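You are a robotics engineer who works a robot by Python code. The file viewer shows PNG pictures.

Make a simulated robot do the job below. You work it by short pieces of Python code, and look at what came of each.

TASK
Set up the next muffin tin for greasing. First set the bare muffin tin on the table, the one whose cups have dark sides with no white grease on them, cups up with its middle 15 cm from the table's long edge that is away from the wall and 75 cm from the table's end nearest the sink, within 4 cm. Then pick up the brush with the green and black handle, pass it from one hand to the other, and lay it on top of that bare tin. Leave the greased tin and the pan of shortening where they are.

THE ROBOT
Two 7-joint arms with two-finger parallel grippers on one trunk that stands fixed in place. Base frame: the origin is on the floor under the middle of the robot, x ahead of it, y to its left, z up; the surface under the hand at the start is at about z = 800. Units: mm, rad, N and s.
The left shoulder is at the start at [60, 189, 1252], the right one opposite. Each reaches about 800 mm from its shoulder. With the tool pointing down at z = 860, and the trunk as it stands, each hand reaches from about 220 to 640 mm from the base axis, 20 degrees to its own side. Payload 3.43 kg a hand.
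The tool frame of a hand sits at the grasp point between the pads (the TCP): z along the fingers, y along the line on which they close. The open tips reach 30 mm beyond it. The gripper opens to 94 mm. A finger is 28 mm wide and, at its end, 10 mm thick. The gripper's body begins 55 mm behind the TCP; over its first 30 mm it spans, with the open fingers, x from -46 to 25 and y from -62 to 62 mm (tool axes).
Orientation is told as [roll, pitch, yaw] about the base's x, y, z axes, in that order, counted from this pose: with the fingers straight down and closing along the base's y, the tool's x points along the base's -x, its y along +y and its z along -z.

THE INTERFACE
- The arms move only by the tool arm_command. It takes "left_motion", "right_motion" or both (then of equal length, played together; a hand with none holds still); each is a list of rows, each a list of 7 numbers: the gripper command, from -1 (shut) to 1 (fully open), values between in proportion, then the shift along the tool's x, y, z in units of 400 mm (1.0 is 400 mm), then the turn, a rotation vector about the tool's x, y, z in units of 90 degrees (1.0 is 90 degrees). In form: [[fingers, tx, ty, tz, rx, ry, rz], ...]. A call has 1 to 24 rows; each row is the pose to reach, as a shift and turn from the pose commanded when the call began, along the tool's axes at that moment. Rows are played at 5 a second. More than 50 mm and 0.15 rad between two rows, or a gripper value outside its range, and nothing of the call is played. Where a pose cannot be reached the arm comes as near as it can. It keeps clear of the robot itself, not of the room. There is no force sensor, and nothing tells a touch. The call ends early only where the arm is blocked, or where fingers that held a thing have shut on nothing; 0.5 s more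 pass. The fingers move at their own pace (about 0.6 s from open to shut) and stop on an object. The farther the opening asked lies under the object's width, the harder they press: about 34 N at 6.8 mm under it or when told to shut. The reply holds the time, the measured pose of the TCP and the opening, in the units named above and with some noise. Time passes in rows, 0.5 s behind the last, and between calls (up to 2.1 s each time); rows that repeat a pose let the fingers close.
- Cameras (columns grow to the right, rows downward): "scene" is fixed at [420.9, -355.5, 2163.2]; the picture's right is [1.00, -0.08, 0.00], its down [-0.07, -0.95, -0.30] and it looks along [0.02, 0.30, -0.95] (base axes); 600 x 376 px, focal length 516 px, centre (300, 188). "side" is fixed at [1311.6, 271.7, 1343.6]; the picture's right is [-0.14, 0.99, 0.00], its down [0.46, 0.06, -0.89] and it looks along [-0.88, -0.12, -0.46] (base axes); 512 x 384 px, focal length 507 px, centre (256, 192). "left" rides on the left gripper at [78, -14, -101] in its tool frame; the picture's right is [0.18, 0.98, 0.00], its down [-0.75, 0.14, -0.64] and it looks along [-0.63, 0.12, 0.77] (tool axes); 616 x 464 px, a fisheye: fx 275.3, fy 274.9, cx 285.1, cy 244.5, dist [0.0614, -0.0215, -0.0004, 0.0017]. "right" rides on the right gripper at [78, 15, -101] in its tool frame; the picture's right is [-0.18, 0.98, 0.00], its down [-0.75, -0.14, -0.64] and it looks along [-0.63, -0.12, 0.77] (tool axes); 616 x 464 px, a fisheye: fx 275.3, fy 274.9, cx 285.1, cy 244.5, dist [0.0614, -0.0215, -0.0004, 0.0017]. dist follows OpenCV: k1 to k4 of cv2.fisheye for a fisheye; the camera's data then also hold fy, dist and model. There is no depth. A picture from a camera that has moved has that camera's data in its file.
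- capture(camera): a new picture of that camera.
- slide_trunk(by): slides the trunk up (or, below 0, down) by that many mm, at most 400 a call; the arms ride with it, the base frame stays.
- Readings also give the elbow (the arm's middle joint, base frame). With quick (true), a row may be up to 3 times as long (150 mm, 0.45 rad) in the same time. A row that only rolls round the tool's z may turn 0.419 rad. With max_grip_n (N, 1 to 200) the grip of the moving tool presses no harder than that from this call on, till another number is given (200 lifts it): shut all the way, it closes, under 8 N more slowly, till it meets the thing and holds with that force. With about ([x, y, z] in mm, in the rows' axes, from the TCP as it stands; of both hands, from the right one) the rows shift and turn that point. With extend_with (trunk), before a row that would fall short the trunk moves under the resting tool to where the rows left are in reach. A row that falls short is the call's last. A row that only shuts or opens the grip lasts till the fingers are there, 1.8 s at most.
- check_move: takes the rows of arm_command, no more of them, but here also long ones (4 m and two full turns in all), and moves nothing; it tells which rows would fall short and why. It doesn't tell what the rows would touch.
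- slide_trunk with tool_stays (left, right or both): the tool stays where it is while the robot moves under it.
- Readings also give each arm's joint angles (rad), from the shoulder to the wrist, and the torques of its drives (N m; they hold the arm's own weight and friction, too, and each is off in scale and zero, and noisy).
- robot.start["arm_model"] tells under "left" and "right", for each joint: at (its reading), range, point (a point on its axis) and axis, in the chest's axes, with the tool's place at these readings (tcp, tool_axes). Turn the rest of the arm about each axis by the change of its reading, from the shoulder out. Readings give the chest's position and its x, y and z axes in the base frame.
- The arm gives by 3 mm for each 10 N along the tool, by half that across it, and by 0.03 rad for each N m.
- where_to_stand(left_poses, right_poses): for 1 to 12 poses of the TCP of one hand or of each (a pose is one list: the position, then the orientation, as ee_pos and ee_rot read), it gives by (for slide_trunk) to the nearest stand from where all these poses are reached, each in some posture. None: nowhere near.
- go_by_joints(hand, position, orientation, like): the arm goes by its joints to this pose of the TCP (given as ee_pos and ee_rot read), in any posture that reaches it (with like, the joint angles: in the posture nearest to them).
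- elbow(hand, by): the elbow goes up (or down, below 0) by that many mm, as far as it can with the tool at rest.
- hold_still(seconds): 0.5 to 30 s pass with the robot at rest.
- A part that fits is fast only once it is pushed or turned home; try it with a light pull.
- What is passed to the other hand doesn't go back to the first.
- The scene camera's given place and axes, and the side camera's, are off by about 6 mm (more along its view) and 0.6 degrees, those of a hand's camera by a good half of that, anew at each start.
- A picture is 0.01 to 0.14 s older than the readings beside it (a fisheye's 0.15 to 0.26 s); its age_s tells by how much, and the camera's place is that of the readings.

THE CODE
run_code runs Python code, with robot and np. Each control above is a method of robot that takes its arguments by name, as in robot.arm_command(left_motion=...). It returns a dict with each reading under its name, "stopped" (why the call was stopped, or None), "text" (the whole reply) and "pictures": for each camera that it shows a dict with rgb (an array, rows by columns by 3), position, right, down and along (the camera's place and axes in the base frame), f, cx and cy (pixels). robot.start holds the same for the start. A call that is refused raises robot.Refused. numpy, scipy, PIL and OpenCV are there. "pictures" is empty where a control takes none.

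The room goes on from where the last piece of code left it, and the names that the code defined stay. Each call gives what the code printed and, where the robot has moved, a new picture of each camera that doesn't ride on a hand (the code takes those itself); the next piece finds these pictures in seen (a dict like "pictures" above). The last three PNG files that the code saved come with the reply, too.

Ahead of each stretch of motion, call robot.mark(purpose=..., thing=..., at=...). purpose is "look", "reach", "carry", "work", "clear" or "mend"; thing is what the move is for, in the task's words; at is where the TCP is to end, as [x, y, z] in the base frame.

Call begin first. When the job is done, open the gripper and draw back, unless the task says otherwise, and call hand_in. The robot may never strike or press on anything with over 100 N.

Request:
begin()

```text
The code runs in /workdir/runs/start0.
time_s: 0.0
left_ee_pos: [355.8, 264.6, 1017.2]
left_ee_rot: [0.0, 0.002, -0.001]
left_width: 94.0
left_joint angles: [0.251, 0.215, 0.754, 1.847, 0.0, 0.326, -0.253]
left_joint torques: [0.3, -10.66, -9.21, -3.45, -0.03, 0.04, 0.02]
left_elbow: [234.5, 236.9, 1467.6]
right_ee_pos: [508.4, -155.0, 1107.7]
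right_ee_rot: [0.0, 0.001, 0.001]
right_width: 94.0
right_joint angles: [-0.077, 0.588, 0.208, 1.52, 0.0, 0.826, 0.077]
right_joint torques: [-1.49, -15.61, -5.6, -4.6, -0.15, -0.06, -0.12]
right_elbow: [284.4, -167.5, 1470.7]
trunk travel left (down, up): [-824.0, 166.0]
chest position: [2.6, 0.4, 1252.0]
chest axes: [[1.0, -0.0002, -0.0017], [0.0002, 1.0, -0.0003], [0.0017, 0.0003, 1.0]]
at 0 s; pictures: scene, side
```

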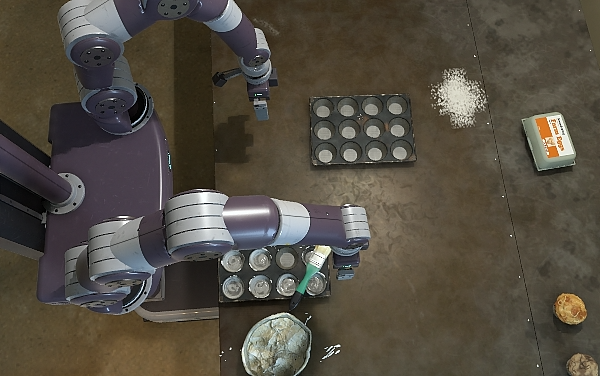

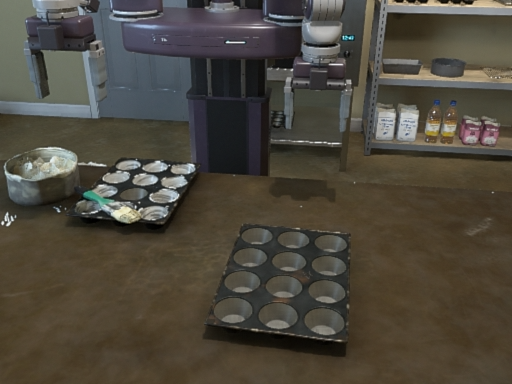

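```python
from PIL import Image
import cv2, json
print(robot.start.keys())
print(robot.start['text'])
P={}
for c in ['scene','side','left','right']:
    r=robot.capture(camera=c)
    P[c]=r['pictures'][c]
    print(c,{k:(v if k!='rgb' else v.shape) for k,v in P[c].items()})
def sv(p,name,s=2,box=None):
    im=p['rgb'] if isinstance(p,dict) else p
    if box: im=im[box[1]:box[3],box[0]:box[2]]
    im=cv2.resize(im,None,fx=s,fy=s,interpolation=cv2.INTER_CUBIC)
    Image.fromarray(im).save(name)
sv(P['scene'],'scene.png',3)
sv(P['left'],'left.png',2)
sv(P['right'],'right.png',2)
print(robot.start['arm_model'])
```

```text
dict_keys(['stopped', 'text', 'time_s', 'left_ee_pos', 'left_ee_rot', 'left_width', 'left_joint angles', 'left_joint torques', 'left_elbow', 'right_ee_pos', 'right_ee_rot', 'right_width', 'right_joint angles', 'right_joint torques', 'right_elbow', 'trunk travel left (down, up)', 'chest position', 'chest axes', 'pictures', 'arm_model'])
time_s: 0.0
left_ee_pos: [355.8, 264.6, 1017.2]
left_ee_rot: [0.0, 0.002, -0.001]
left_width: 94.0
left_joint angles: [0.251, 0.215, 0.754, 1.847, 0.0, 0.326, -0.253]
left_joint torques: [0.3, -10.66, -9.21, -3.45, -0.03, 0.04, 0.02]
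left_elbow: [234.5, 236.9, 1467.6]
right_ee_pos: [508.4, -155.0, 1107.7]
right_ee_rot: [0.0, 0.001, 0.001]
right_width: 94.0
right_joint angles: [-0.077, 0.588, 0.208, 1.52, 0.0, 0.826, 0.077]
right_joint torques: [-1.49, -15.61, -5.6, -4.6, -0.15, -0.06, -0.12]
right_elbow: [284.4, -167.5, 1470.7]
trunk travel left (down, up): [-824.0, 166.0]
chest position: [2.6, 0.4, 1252.0]
chest axes: [[1.0, -0.0002, -0.0017], [0.0002, 1.0, -0.0003], [0.0017, 0.0003, 1.0]]
scene {'position': array([ 420.9, -355.5, 2163.2]), 'right': array([ 0.997 , -0.0777,  0.    ]), 'down': array([-0.0742, -0.952 , -0.2968]), 'along': array([ 0.0231,  0.2959, -0.9549]), 'f': 516.5, 'cx': 300.0, 'cy': 188.0, 'age_s': 0.091, 'rgb': (376, 600, 3)}
side {'position': array([1311.6,  271.7, 1343.6]), 'right': array([-0.1375,  0.9905,  0.    ]), 'down': array([ 0.4582,  0.0636, -0.8866]), 'along': array([-0.8781, -0.1219, -0.4626]), 'f': 506.8, 'cx': 256.0, 'cy': 192.0, 'age_s': 0.104, 'rgb': (384, 512, 3)}
left {'position': array([ 278.5,  250.3, 1116.5]), 'right': array([-0.1829,  0.9831, -0.    ]), 'down': array([0.7546, 0.1405, 0.6409]), 'along': array([ 0.6301,  0.1172, -0.7676]), 'f': 275.3, 'cx': 285.1, 'cy': 244.5, 'fy': 274.9, 'dist': array([ 0.0614, -0.0215, -0.0004,  0.0017]), 'model': 'fisheye', 'age_s': 0.249, 'rgb': (464, 616, 3)}
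right {'position': array([ 431.5, -140.2, 1208.8]), 'right': array([1.853e-01, 9.826e-01, 5.000e-04]), 'down': array([ 0.7542, -0.1425,  0.641 ]), 'along': array([ 0.6299, -0.1184, -0.7676]), 'f': 275.3, 'cx': 285.1, 'cy': 244.5, 'fy': 274.9, 'dist': array([ 0.0614, -0.0215, -0.0004,  0.0017]), 'model': 'fisheye', 'age_s': 0.232, 'rgb': (464, 616, 3)}
{'left': {'at': [0.25168, 0.21468, 0.75363, 1.84656, 0.0007, 0.3262, -0.25272], 'range': [[-2.25147, 2.25147], [-0.31416, 2.70526], [-0.45379, 1.65806], [0.03491, 2.56563], [-2.86234, 2.86234], [-2.00713, 0.95993], [-3.00197, 3.00197]], 'point': [[58.0, 188.4, -99.4], [57.8, 188.4, 0.6], [90.3, 196.8, 155.7], [235.9, 234.2, 217.4], [294.8, 249.3, 146.7], [352.2, 264.1, -27.4], [352.4, 264.1, -97.4]], 'axis': [[-0.0017, -0.0003, 1.0], [-0.2491, 0.9685, -0.0001], [-0.2491, 0.9685, -0.0001], [-0.2491, 0.9685, -0.0001], [-0.3124, -0.0802, 0.9466], [-0.2497, 0.9683, -0.0003], [-0.0023, -0.0002, 1.0]], 'slides': [False, False, False, False, False, False, False], 'tcp': [352.7, 264.2, -232.4], 'tool_axes': [[-1.0, 0.0003, -0.0023], [0.0003, 1.0, 0.0002], [0.0023, 0.0002, -1.0]]}, 'right': {'at': [-0.0761, 0.58748, 0.20769, 1.52088, -0.00017, 0.82502, 0.07645], 'range': [[-2.25147, 2.25147], [-0.31416, 2.70526], [-0.45379, 1.65806], [0.03491, 2.56563], [-2.86234, 2.86234], [-2.00713, 0.95993], [-3.00197, 3.00197]], 'point': [[58.0, -189.2, -99.6], [57.8, -189.3, 0.4], [145.3, -182.6, 132.7], [282.4, -172.2, 219.4], [369.3, -165.5, 186.3], [504.3, -155.2, 61.8], [504.5, -155.2, -8.2]], 'axis': [[0.0017, 0.0003, -1.0], [-0.0761, 0.9971, 0.0002], [-0.0761, 0.9971, 0.0002], [-0.0761, 0.9971, 0.0002], [0.734, 0.0561, -0.6769], [-0.0762, 0.9971, 0.0001], [0.0023, 0.0002, -1.0]], 'slides': [False, False, False, False, False, False, False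], 'tcp': [504.8, -155.2, -143.2], 'tool_axes': [[-1.0, 0.0001, -0.0023], [0.0001, 1.0, 0.0002], [0.0023, 0.0002, -1.0]]}}
at 0 s; pictures: scene.png, left.png, right.png
```

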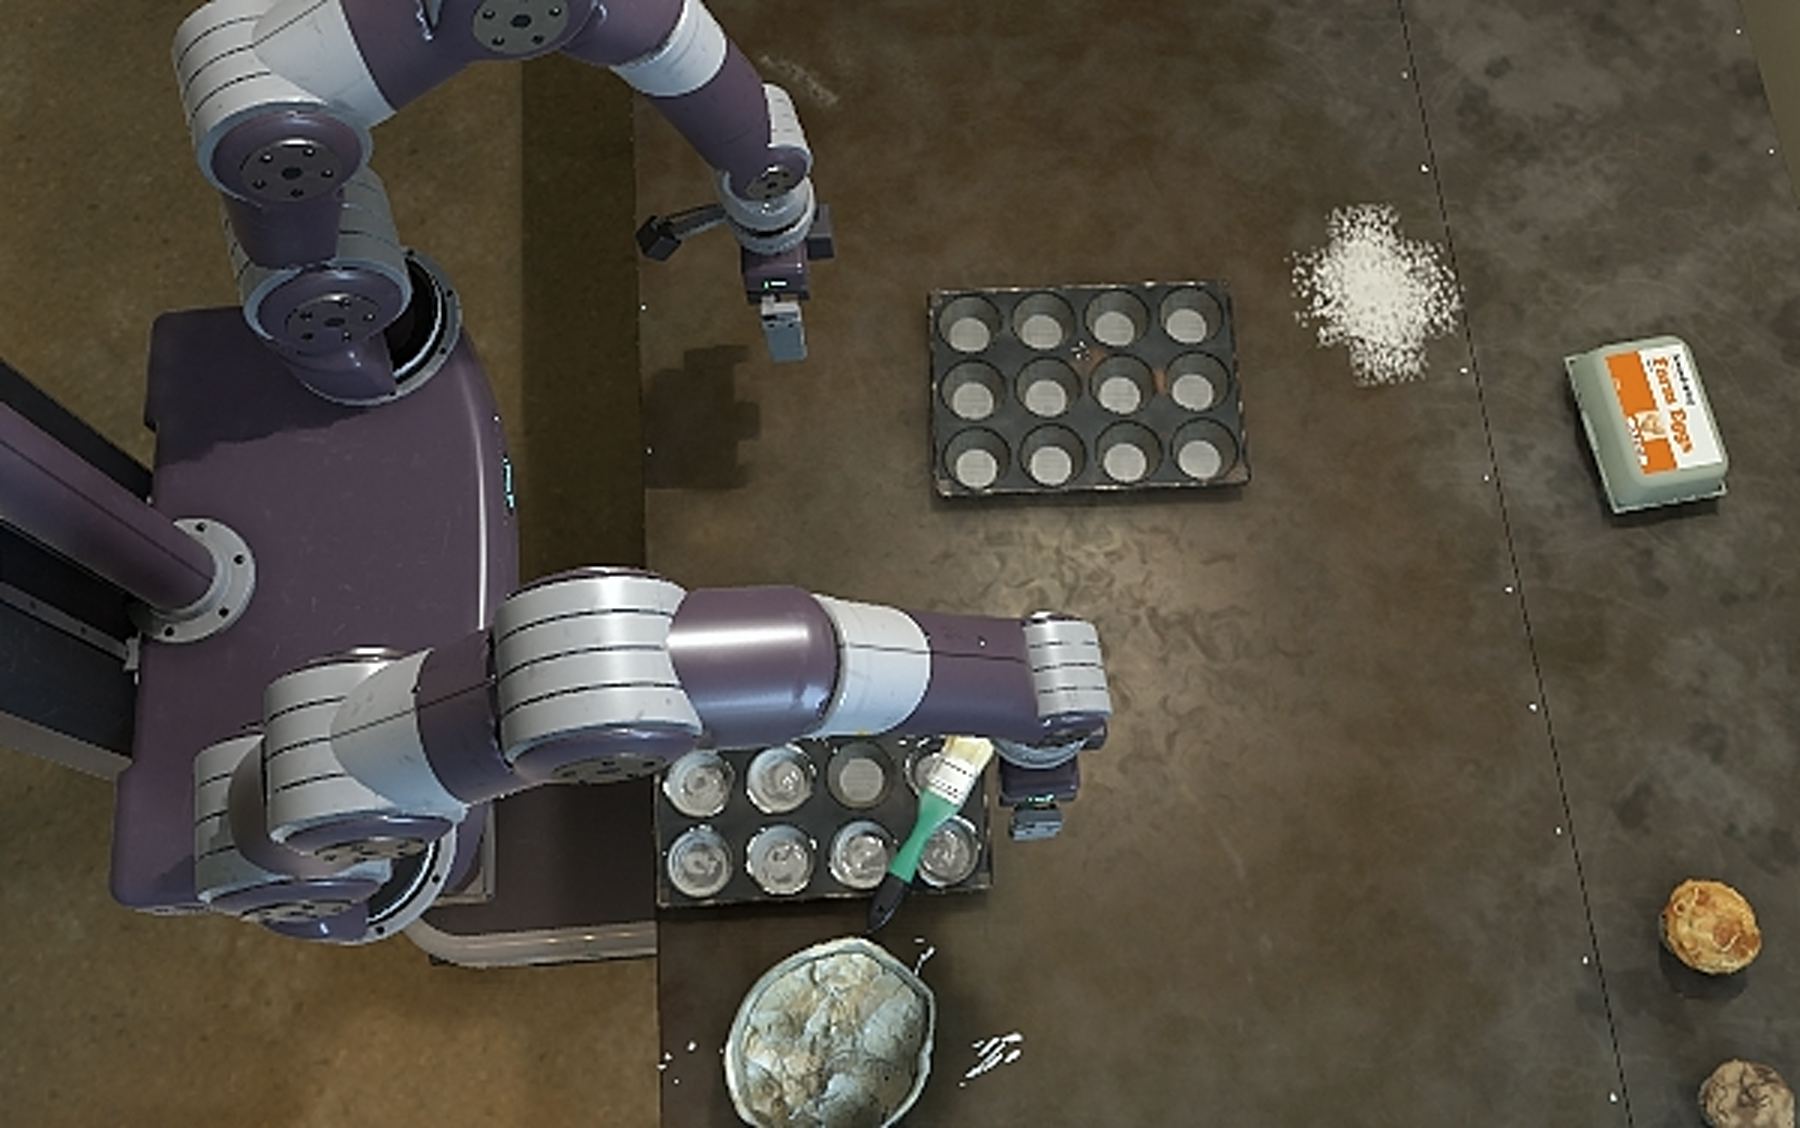

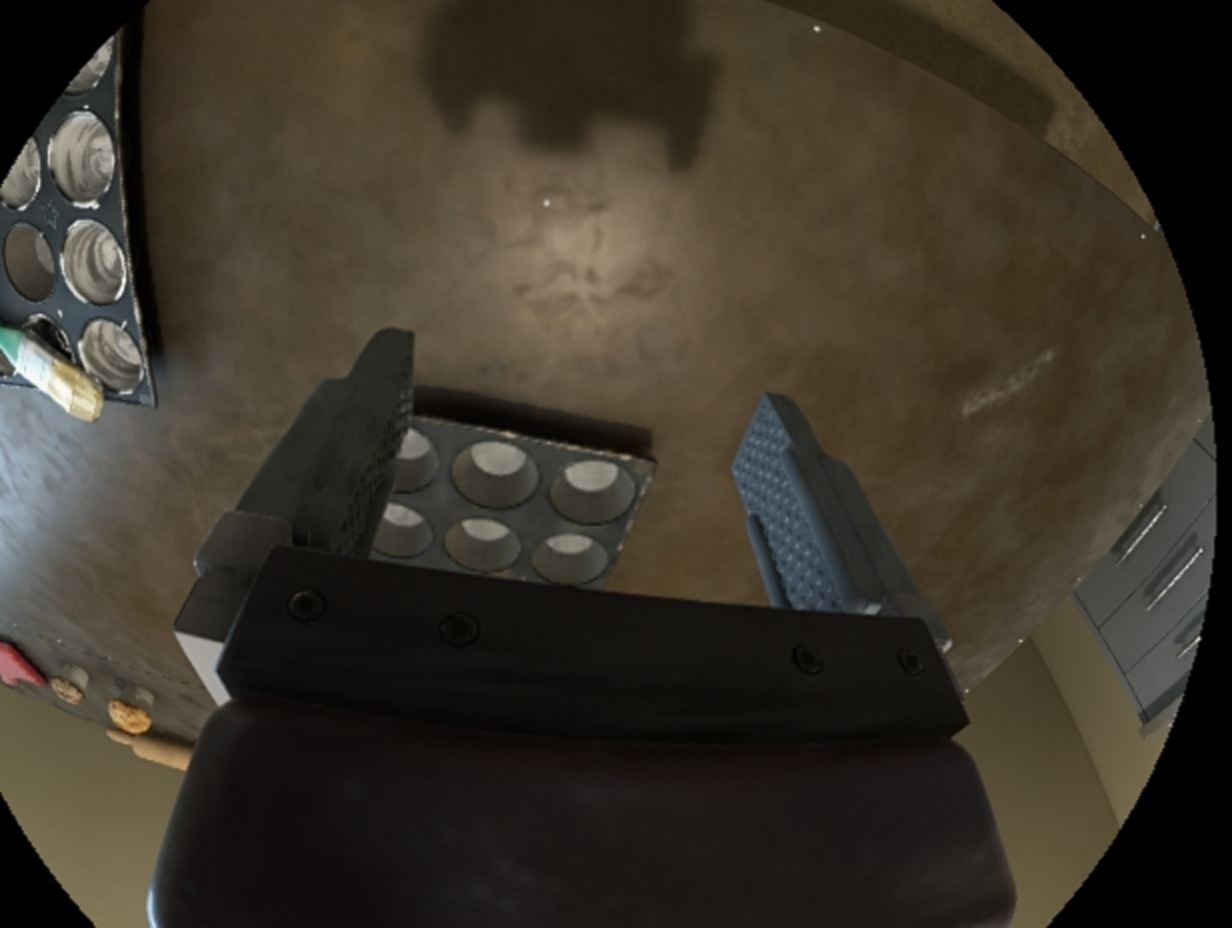

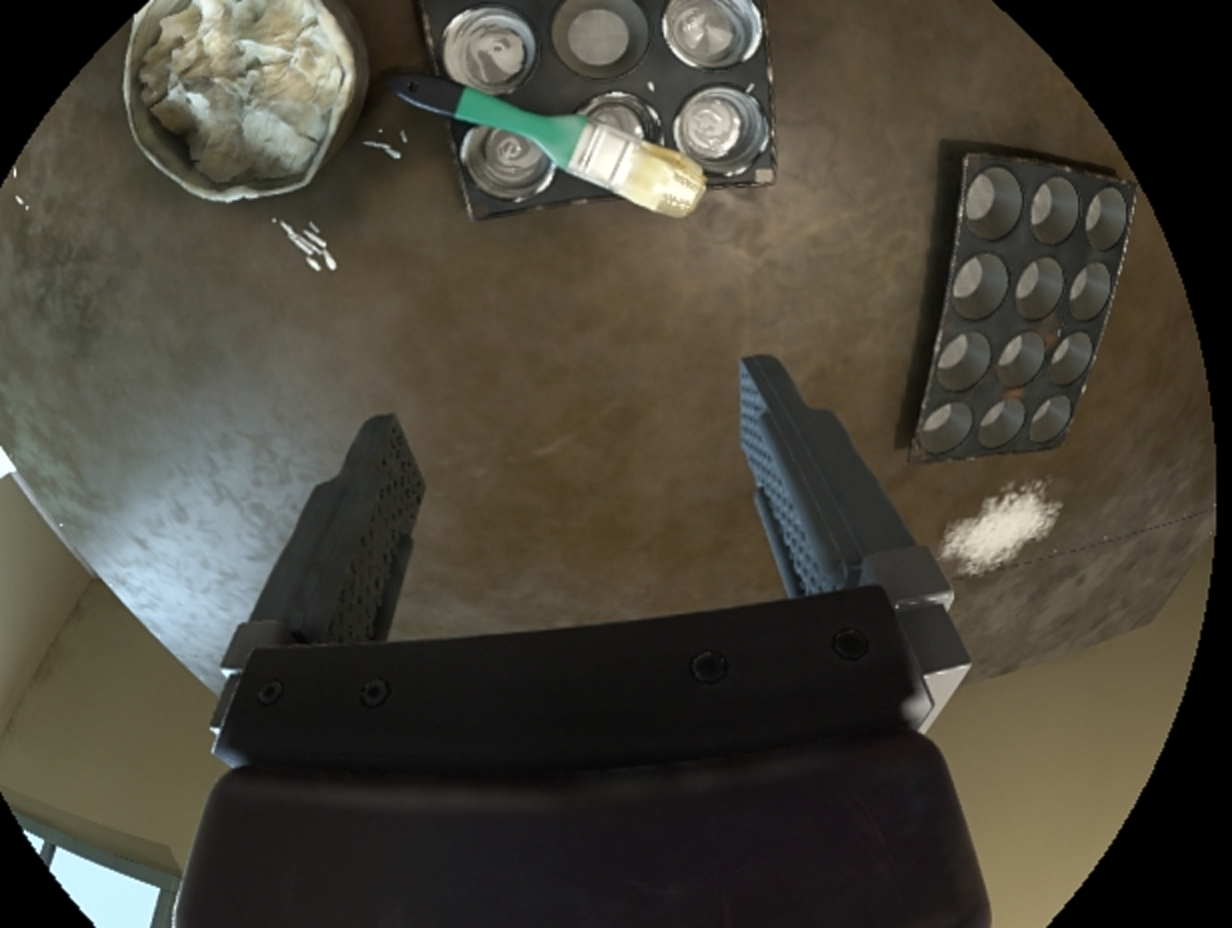

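```python
def ray(p,u,v):
    if p.get('model')=='fisheye':
        K=np.array([[p['f'],0,p['cx']],[0,p['fy'],p['cy']],[0,0,1]])
        xd=(u-p['cx'])/p['f']; yd=(v-p['cy'])/p['fy']
        td=np.hypot(xd,yd); th=td; k=p['dist']
        for _ in range(30):
            f=th*(1+k[0]*th**2+k[1]*th**4+k[2]*th**6+k[3]*th**8)-td
            df=1+3*k[0]*th**2+5*k[1]*th**4+7*k[2]*th**6+9*k[3]*th**8
            th-=f/df
        d=np.array([xd/td*np.sin(th),yd/td*np.sin(th),np.cos(th)])
    else:
        d=np.array([(u-p['cx'])/p['f'],(v-p['cy'])/p['f'],1.0])
    d=d[0]*np.array(p['right'])+d[1]*np.array(p['down'])+d[2]*np.array(p['along'])
    return d/np.linalg.norm(d)
def onz(p,u,v,z):
    d=ray(p,u,v); o=np.array(p['position'])
    return o+d*(z-o[2])/d[2]
def proj(p,X):
    X=np.asarray(X,float); d=X-np.array(p['position'])
    x=d@np.array(p['right']); y=d@np.array(p['down']); z=d@np.array(p['along'])
    if p.get('model')=='fisheye':
        r=np.hypot(x,y); th=np.arctan2(r,z); k=p['dist']
        td=th*(1+k[0]*th**2+k[1]*th**4+k[2]*th**6+k[3]*th**8)
        return np.stack([p['cx']+p['f']*td*x/r,p['cy']+p['fy']*td*y/r],-1)
    return np.stack([p['cx']+p['f']*x/z,p['cy']+p['f']*y/z],-1)
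def tri(obs):
    A=np.zeros((3,3));b=np.zeros(3)
    for p,u,v in obs:
        d=ray(p,u,v);M=np.eye(3)-np.outer(d,d);A+=M;b+=M@np.array(p['position'])
    X=np.linalg.solve(A,b)
    return X,[np.round(proj(p,X)-[u,v],1) for p,u,v in obs]
def ortho(p,z,x0,x1,y0,y1,res=1.0):
    # picture: columns = x, rows = -y
    xs=np.arange(x0,x1,res); ys=np.arange(y1,y0,-res)
    X,Y=np.meshgrid(xs,ys)
    uv=proj(p,np.stack([X,Y,np.full_like(X,z)],-1)).astype(np.float32)
    return cv2.remap(p['rgb'],uv[...,0],uv[...,1],cv2.INTER_CUBIC)
def view(p,dirn,fov=70,n=800):
    a=np.array(dirn,float);a/=np.linalg.norm(a)
    r=np.cross(a,[0,0,1]);r/=np.linalg.norm(r);d=np.cross(a,r)
    t=np.tan(np.radians(fov/2));g=np.linspace(-t,t,n);U,V=np.meshgrid(g,g)
    X=np.array(p['position'])+1000*(a+U[...,None]*r+V[...,None]*d)
    uv=proj(p,X).astype(np.float32)
    return cv2.remap(p['rgb'],uv[...,0],uv[...,1],cv2.INTER_CUBIC)
def gam(im,g=0.6): return (255*(im/255.0)**g).astype(np.uint8)
sv(gam(P['side']['rgb'],0.8),'side.png',3)
Image.fromarray(gam(view(P['left'],[0.5,1,-0.3],90,1000))).save('lv.png')
Image.fromarray(gam(view(P['right'],[0.6,-1,-0.2],100,1000))).save('rv.png')
```

```text
at 0 s; pictures: side.png, lv.png, rv.png
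```

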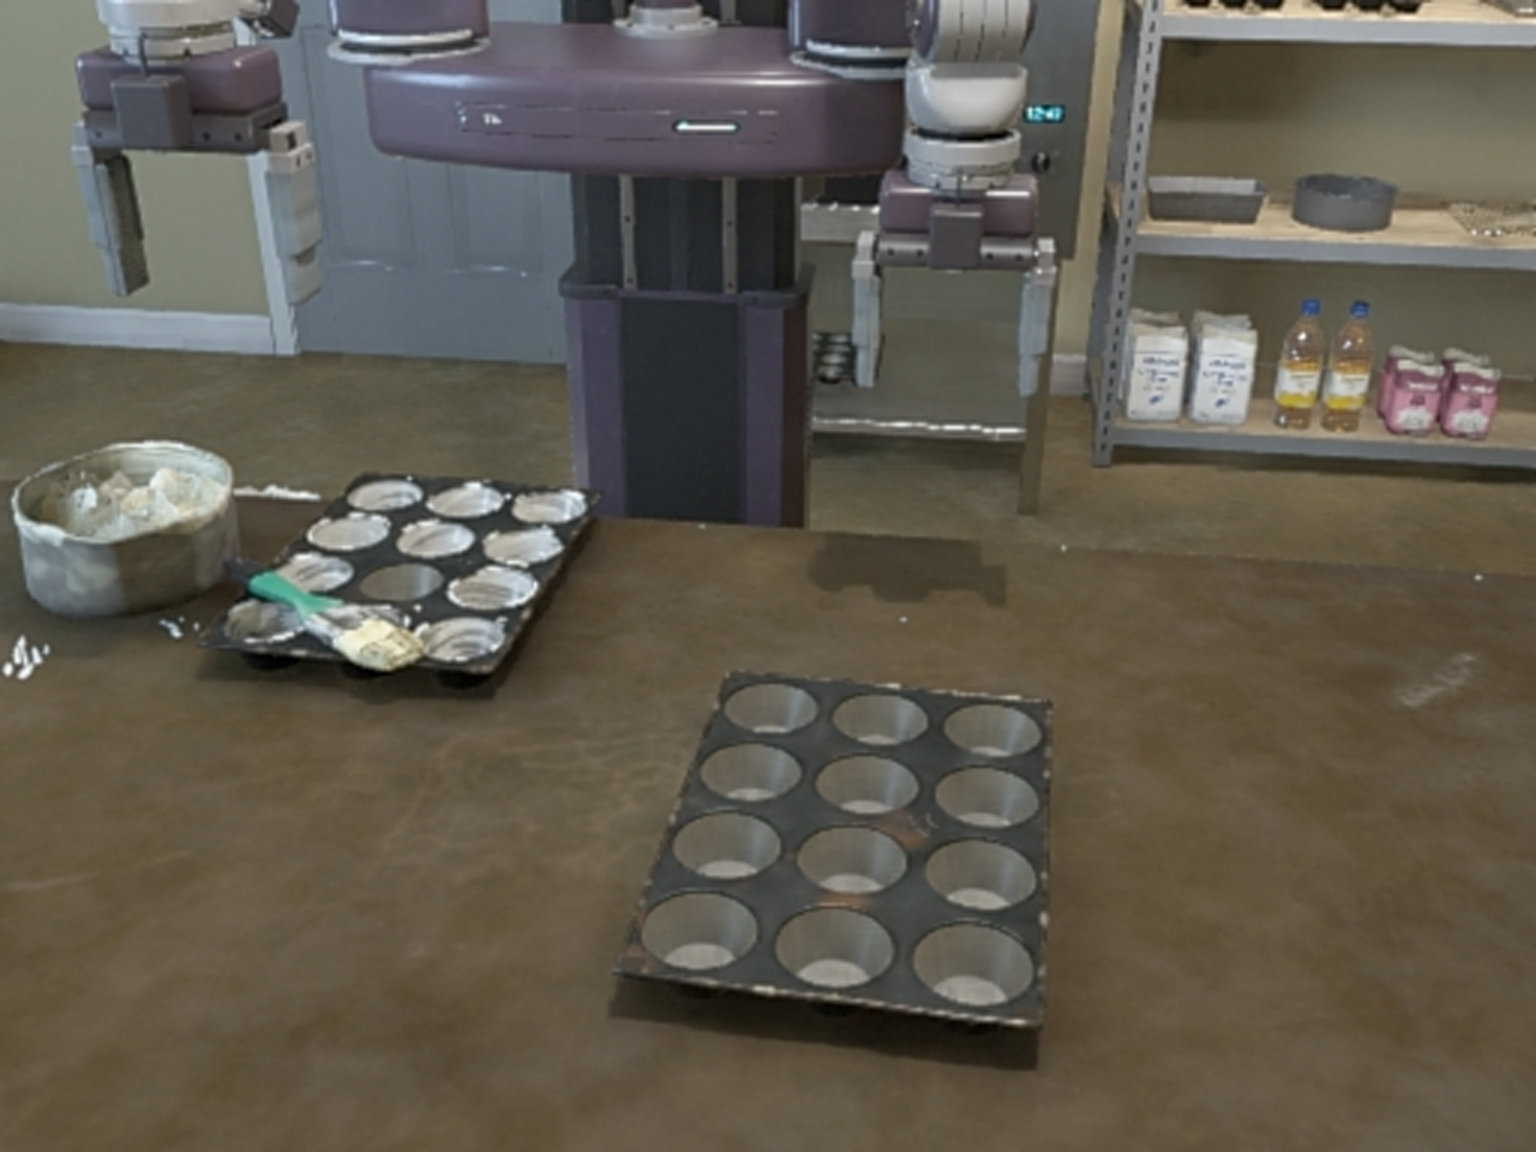

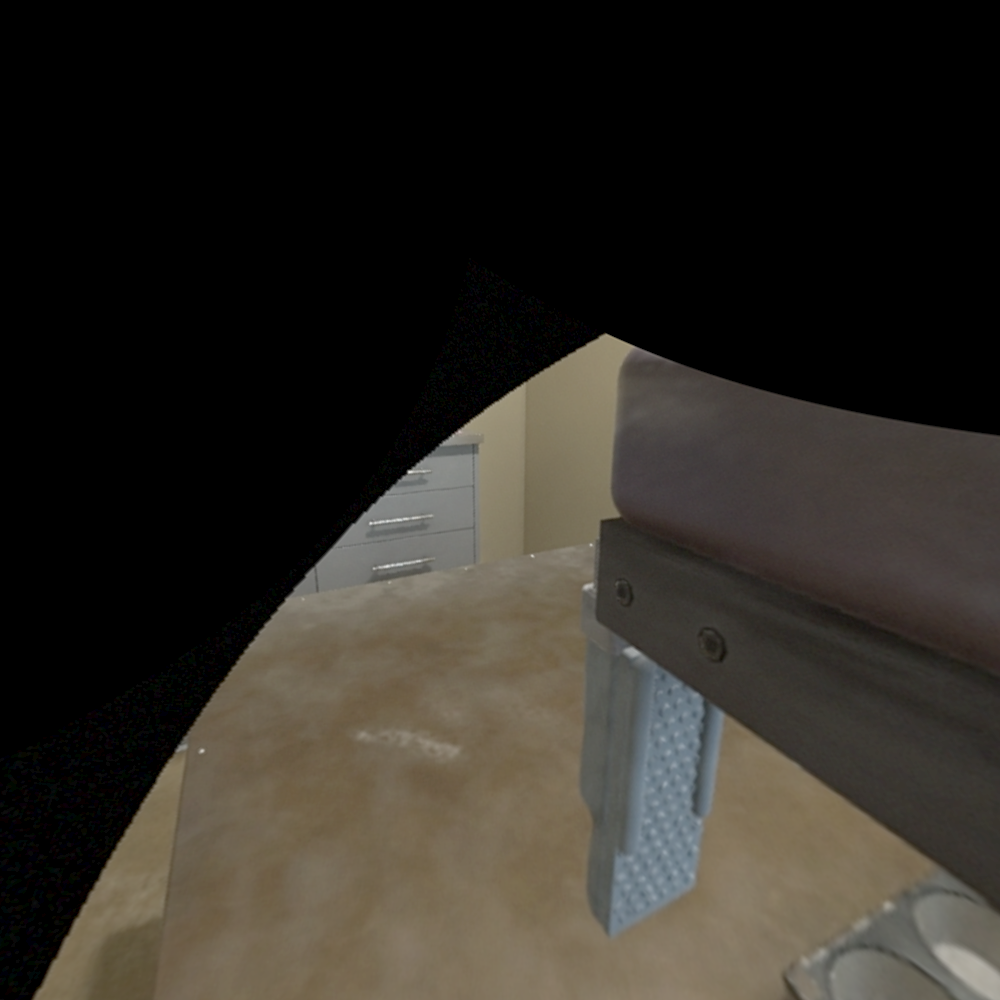

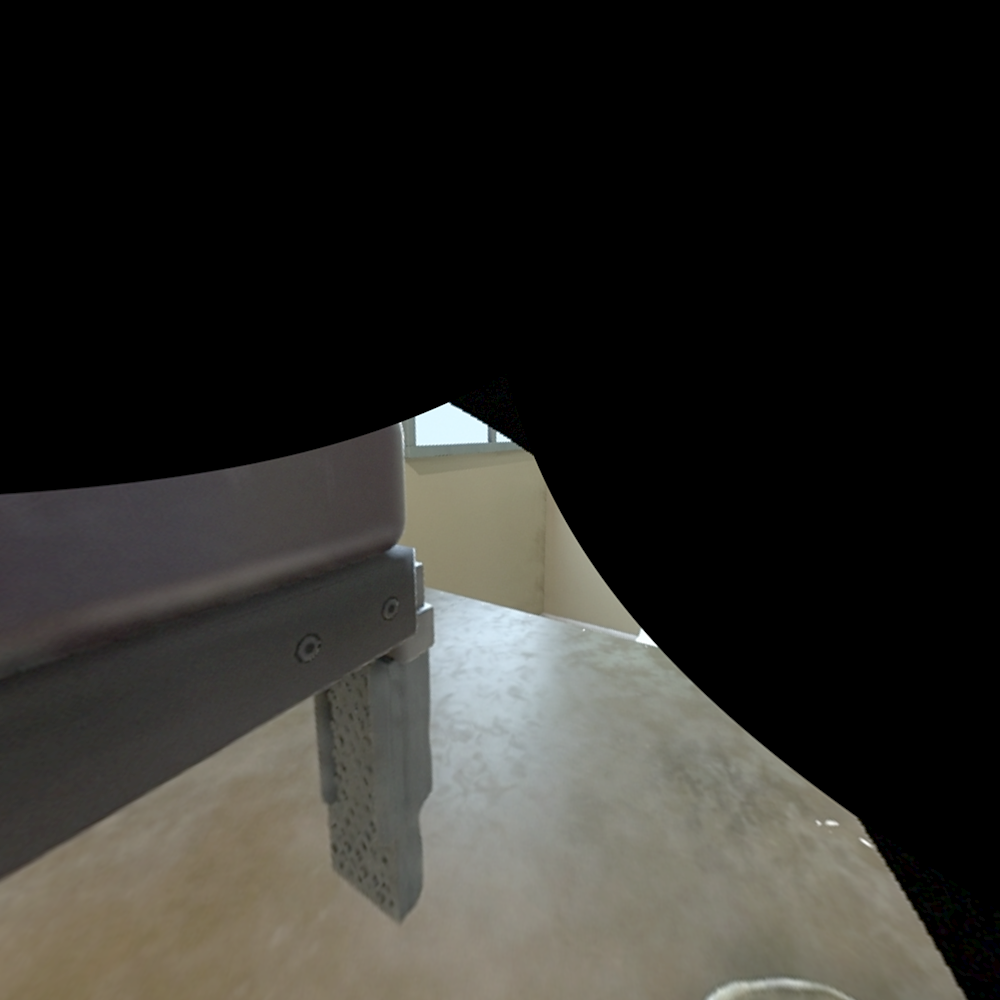

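```python
np.set_printoptions(suppress=True,precision=1)
S,D,L,R=P['scene'],P['side'],P['left'],P['right']
def h(u,v,s): return ((u+.5)/s-.5,(v+.5)/s-.5)
print('near edge scene',[onz(S,*h(u,v,3),800) for u,v in [(632,120),(641,400),(646,560),(659,1100)]])
print('near edge side',[onz(D,*h(u,v,3),800) for u,v in [(620,517),(1000,541),(1500,570)]])
print('near edge left',[onz(L,*h(u,v,2),800) for u,v in [(780,2),(1043,140),(1150,222)]])
print('left end',[onz(L,*h(u,v,2),800) for u,v in [(1195,440),(1072,593),(1030,637),(972,689)]])
print('right end',[onz(R,*h(u,v,2),800) for u,v in [(15,475),(95,577),(215,692)]])
print('far edge',[onz(S,*h(u,v,3),800) for u,v in [(1742,10),(1798,180)]])
print('R far corner',onz(R,*h(1152,624,2),800),onz(R,*h(1210,530,2),800))
# tin corners
print(tri([(S,*h(928,291,3)),(D,*h(1053,701,3)),(L,*h(657,460,2)),(R,*h(1136,182,2))]))
print(tri([(S,*h(938,497,3)),(D,*h(725,673,3)),(R,*h(965,153,2))]))
print(tri([(S,*h(1251,484,3)),(D,*h(614,972,3)),(R,*h(909,463,2))]))
print(tri([(S,*h(1229,280,3)),(D,*h(1043,1025,3)),(R,*h(1063,447,2))]))
# crumbs
print(tri([(S,*h(643,307,3)),(D,*h(1064,548,3)),(L,*h(817,29,2))]))
print(tri([(D,*h(904,619,3)),(L,*h(547,203,2))]))
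print(tri([(D,*h(1479,577,3)),(L,*h(1143,236,2))]))
a=ortho(L,800,100,1500,-500,1400,2); b=ortho(R,800,100,1500,-500,1400,2); c=ortho(S,800,100,1500,-500,1400,2)
Image.fromarray(gam(np.hstack([a,b,c]),0.7)).save('o.png')
```

```text
near edge scene [array([219.2, 558. , 800. ]), array([219.7, 250.3, 800. ]), array([219.8,  90. , 800. ]), array([ 216.9, -382.1,  800. ])]
near edge side [array([189.5,  -9.9, 800. ]), array([191.6, 305. , 800. ]), array([189.7, 691.4, 800. ])]
near edge left [array([198. , 344.5, 800. ]), array([199.1, 540.3, 800. ]), array([196.7, 683.3, 800. ])]
left end [array([340. , 970.3, 800. ]), array([590.9, 961.6, 800. ]), array([681.8, 962.7, 800. ]), array([809.9, 956.7, 800. ])]
right end [array([ 601.8, -939.1,  800. ]), array([ 803. , -942.4,  800. ]), array([1118.2, -926.3,  800. ])]
far edge [array([1370. ,  599.9,  800. ]), array([1378.1,  398.6,  800. ])]
R far corner [1393.9 1001.1  800. ] [1089.1  963.9  800. ]
(array([490. , 338.4, 830.6]), [array([-3.8, -3. ]), array([0.8, 2.7]), array([-7. ,  6.3]), array([-2.1, -1.5])])
(array([487.1, 125.8, 838.1]), [array([-1.8, -2.9]), array([-1.5, -0.2]), array([-4.1,  2.4])])
(array([770.1, 117.6, 836. ]), [array([-3. , -3.1]), array([-2.7,  1.9]), array([-2.9,  2.6])])
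(array([779.1, 321.2, 839.3]), [array([-2.5, -2.5]), array([-2.1,  1.1]), array([-2.4,  2.2])])
(array([216.5, 354.6, 808.7]), [array([-3.3, -3.2]), array([0. , 0.2]), array([-10.9,   4.5])])
(array([337.7, 242. , 803.1]), [array([2.8, 0.2]), array([-5.5, -0.7])])
(array([212.3, 670.2, 805.9]), [array([ 0.7, -0.7]), array([-1.3, -0.5])])
at 0 s; pictures: none, as the robot has not moved
```

```python
from scipy.spatial.transform import Rotation as Rot, Slerp
R0=np.diag([-1.,1,-1])
def Rt(rpy): return Rot.from_euler('xyz',rpy).as_matrix()@R0
def rpy_of(M): return Rot.from_matrix(M@R0.T).as_euler('xyz')
for pose in [[632,225,840,0,0,1.53],[625,225,840,0,0,1.53],[625,225,900,0,0,1.53],[560,225,840,0,0,1.53],[355,210,840,0,0,1.53]]:
    print(pose,robot.where_to_stand(left_poses=[pose])['text'])
def grid(p,box,s,name=None,step=10,g=0.8,pts=None):
    im=p['rgb'] if isinstance(p,dict) else p
    im=gam(im[box[1]:box[3],box[0]:box[2]],g)
    im=cv2.resize(im,None,fx=s,fy=s,interpolation=cv2.INTER_CUBIC).copy()
    for u in range((box[0]//step+1)*step,box[2],step):
        x=int((u-box[0]+.5)*s); cv2.line(im,(x,0),(x,8),(255,255,0),1); cv2.putText(im,str(u),(x-12,20),0,0.4,(255,255,0),1)
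    for v in range((box[1]//step+1)*step,box[3],step):
        y=int((v-box[1]+.5)*s); cv2.line(im,(0,y),(8,y),(255,255,0),1); cv2.putText(im,str(v),(10,y+4),0,0.4,(255,255,0),1)
    if pts is not None:
        for u,v in np.reshape(pts,(-1,2)):
            cv2.circle(im,(int(round((u-box[0]+.5)*s-.5)),int(round((v-box[1]+.5)*s-.5))),2,(255,0,0),-1)
    if name: Image.fromarray(im).save(name)
    return im
def avg(c,n=6):
    ps=[robot.capture(camera=c)['pictures'][c] for _ in range(n)]
    p=dict(ps[0]); p['rgb']=np.mean([q['rgb'] for q in ps],0).round().astype(np.uint8)
    for k in ['position','right','down','along']: p[k]=np.mean([q[k] for q in ps],0)
    return p
S0,D0,L0,Rr0=[avg(c) for c in ['scene','side','left','right']]
grid(S0,(295,80,435,180),10,'a.png')
grid(D0,(195,215,365,355),8,'b.png')
grid(Rr0,(180,0,400,130),7,'c.png')
```

```text
[632, 225, 840, 0, 0, 1.53] by: None
[625, 225, 840, 0, 0, 1.53] by: None
[625, 225, 900, 0, 0, 1.53] by: None
[560, 225, 840, 0, 0, 1.53] by: -200.0
[355, 210, 840, 0, 0, 1.53] by: 0.0
at 0 s; pictures: scene, side, a.png, b.png, c.png
```

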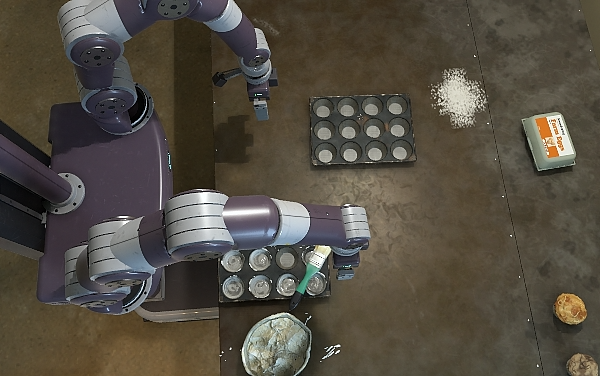

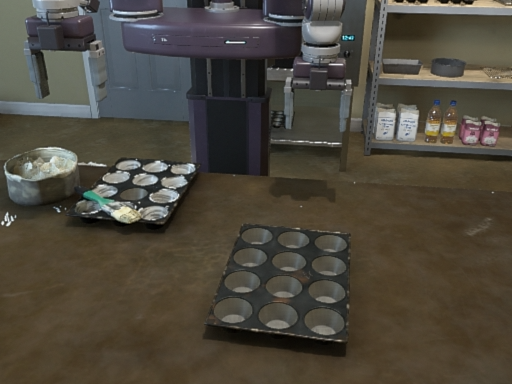

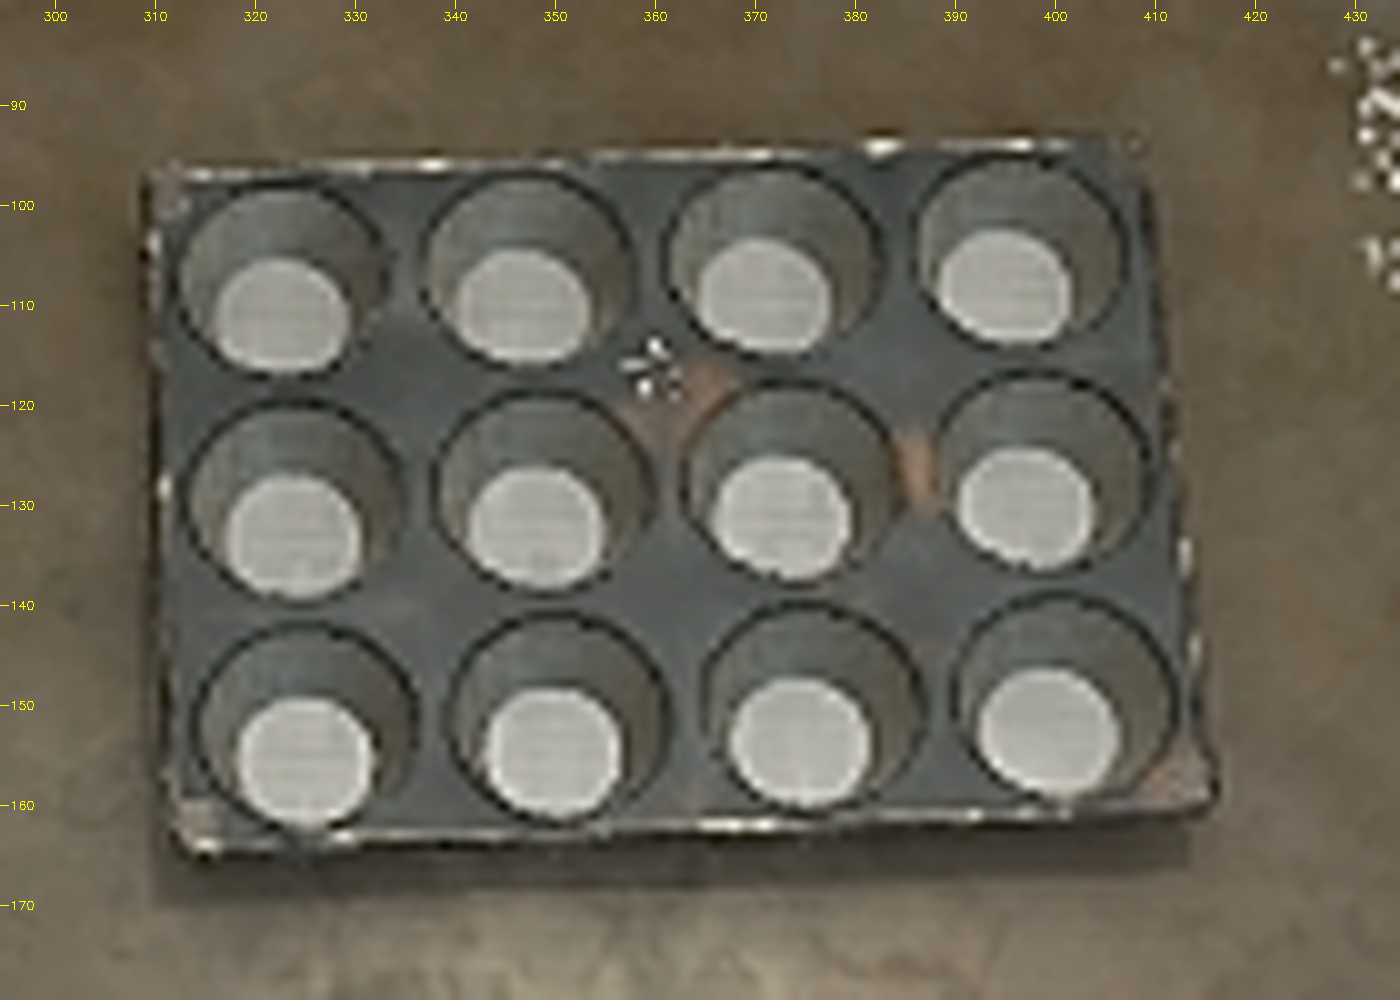

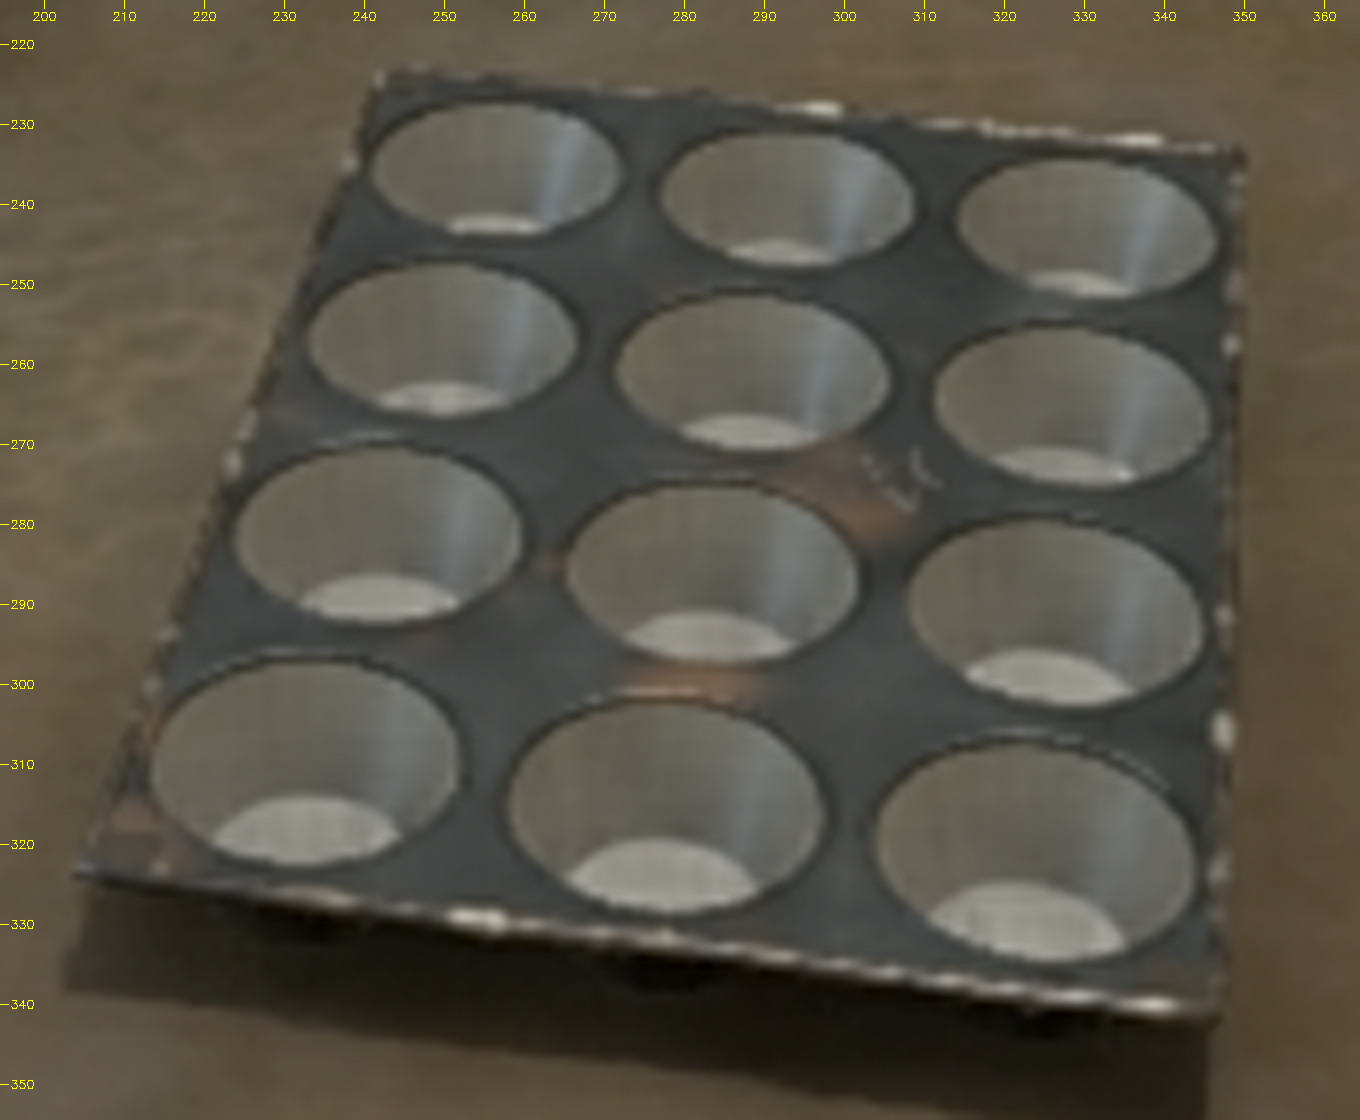

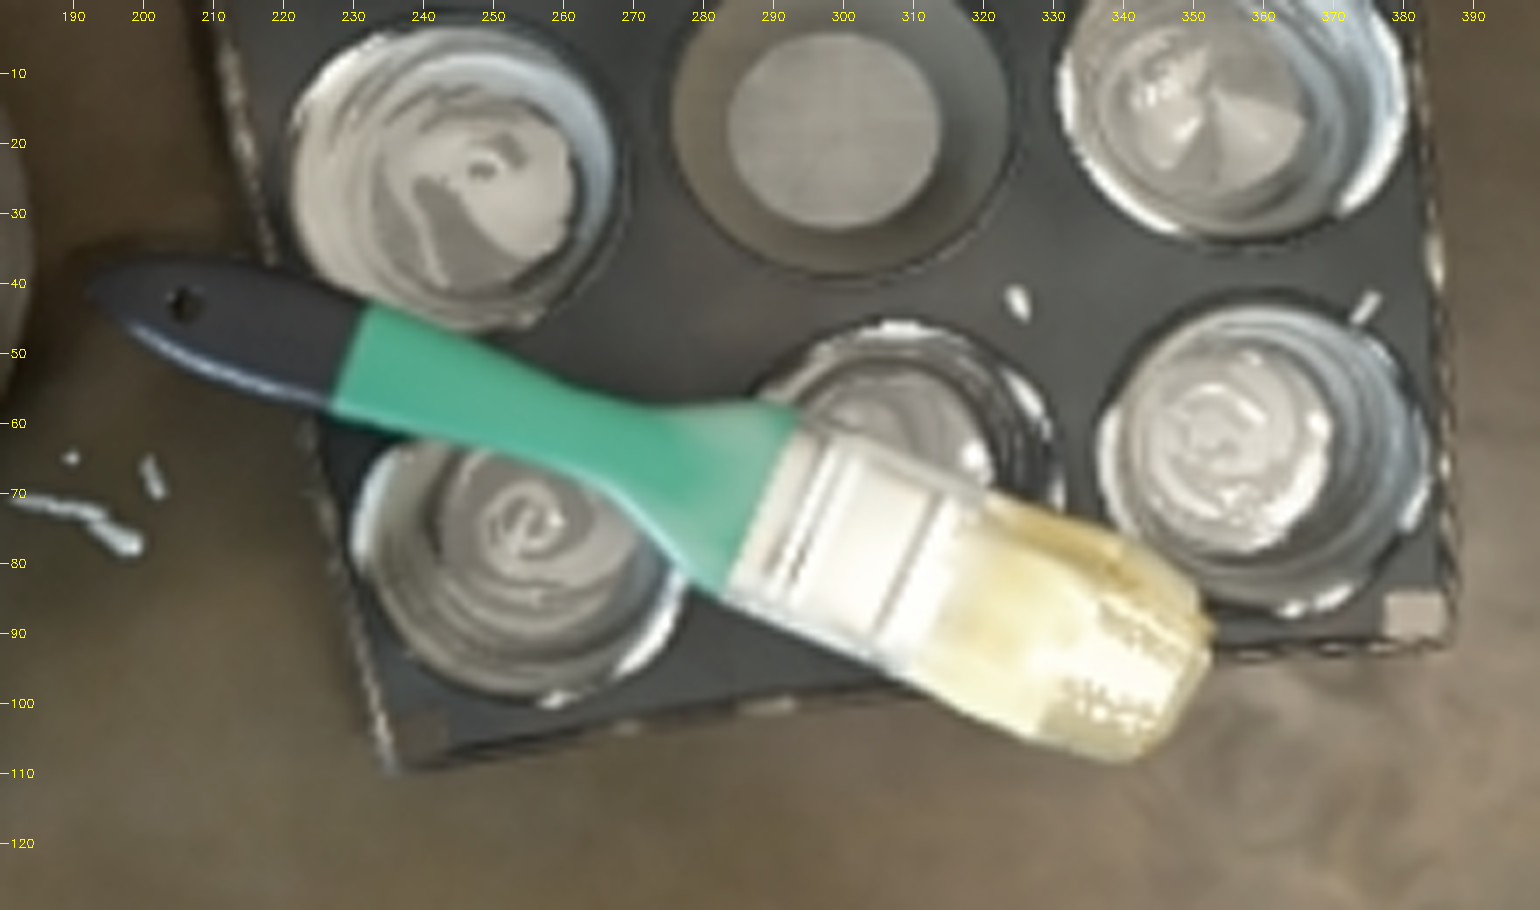

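```python
grid(L0,(150,150,430,320),5,'a.png')
grid(Rr0,(440,60,580,240),7,'b.png')
a=grid(D0,(15,10,115,110),7); b=grid(D0,(270,40,370,140),7)
c=grid(S0,(235,75,285,125),14); d=grid(S0,(320,240,370,290),14)
Image.fromarray(np.vstack([np.hstack([a,b]),np.hstack([c,d])])).save('c.png')
```

```text
at 0 s; pictures: a.png, b.png, c.png
```

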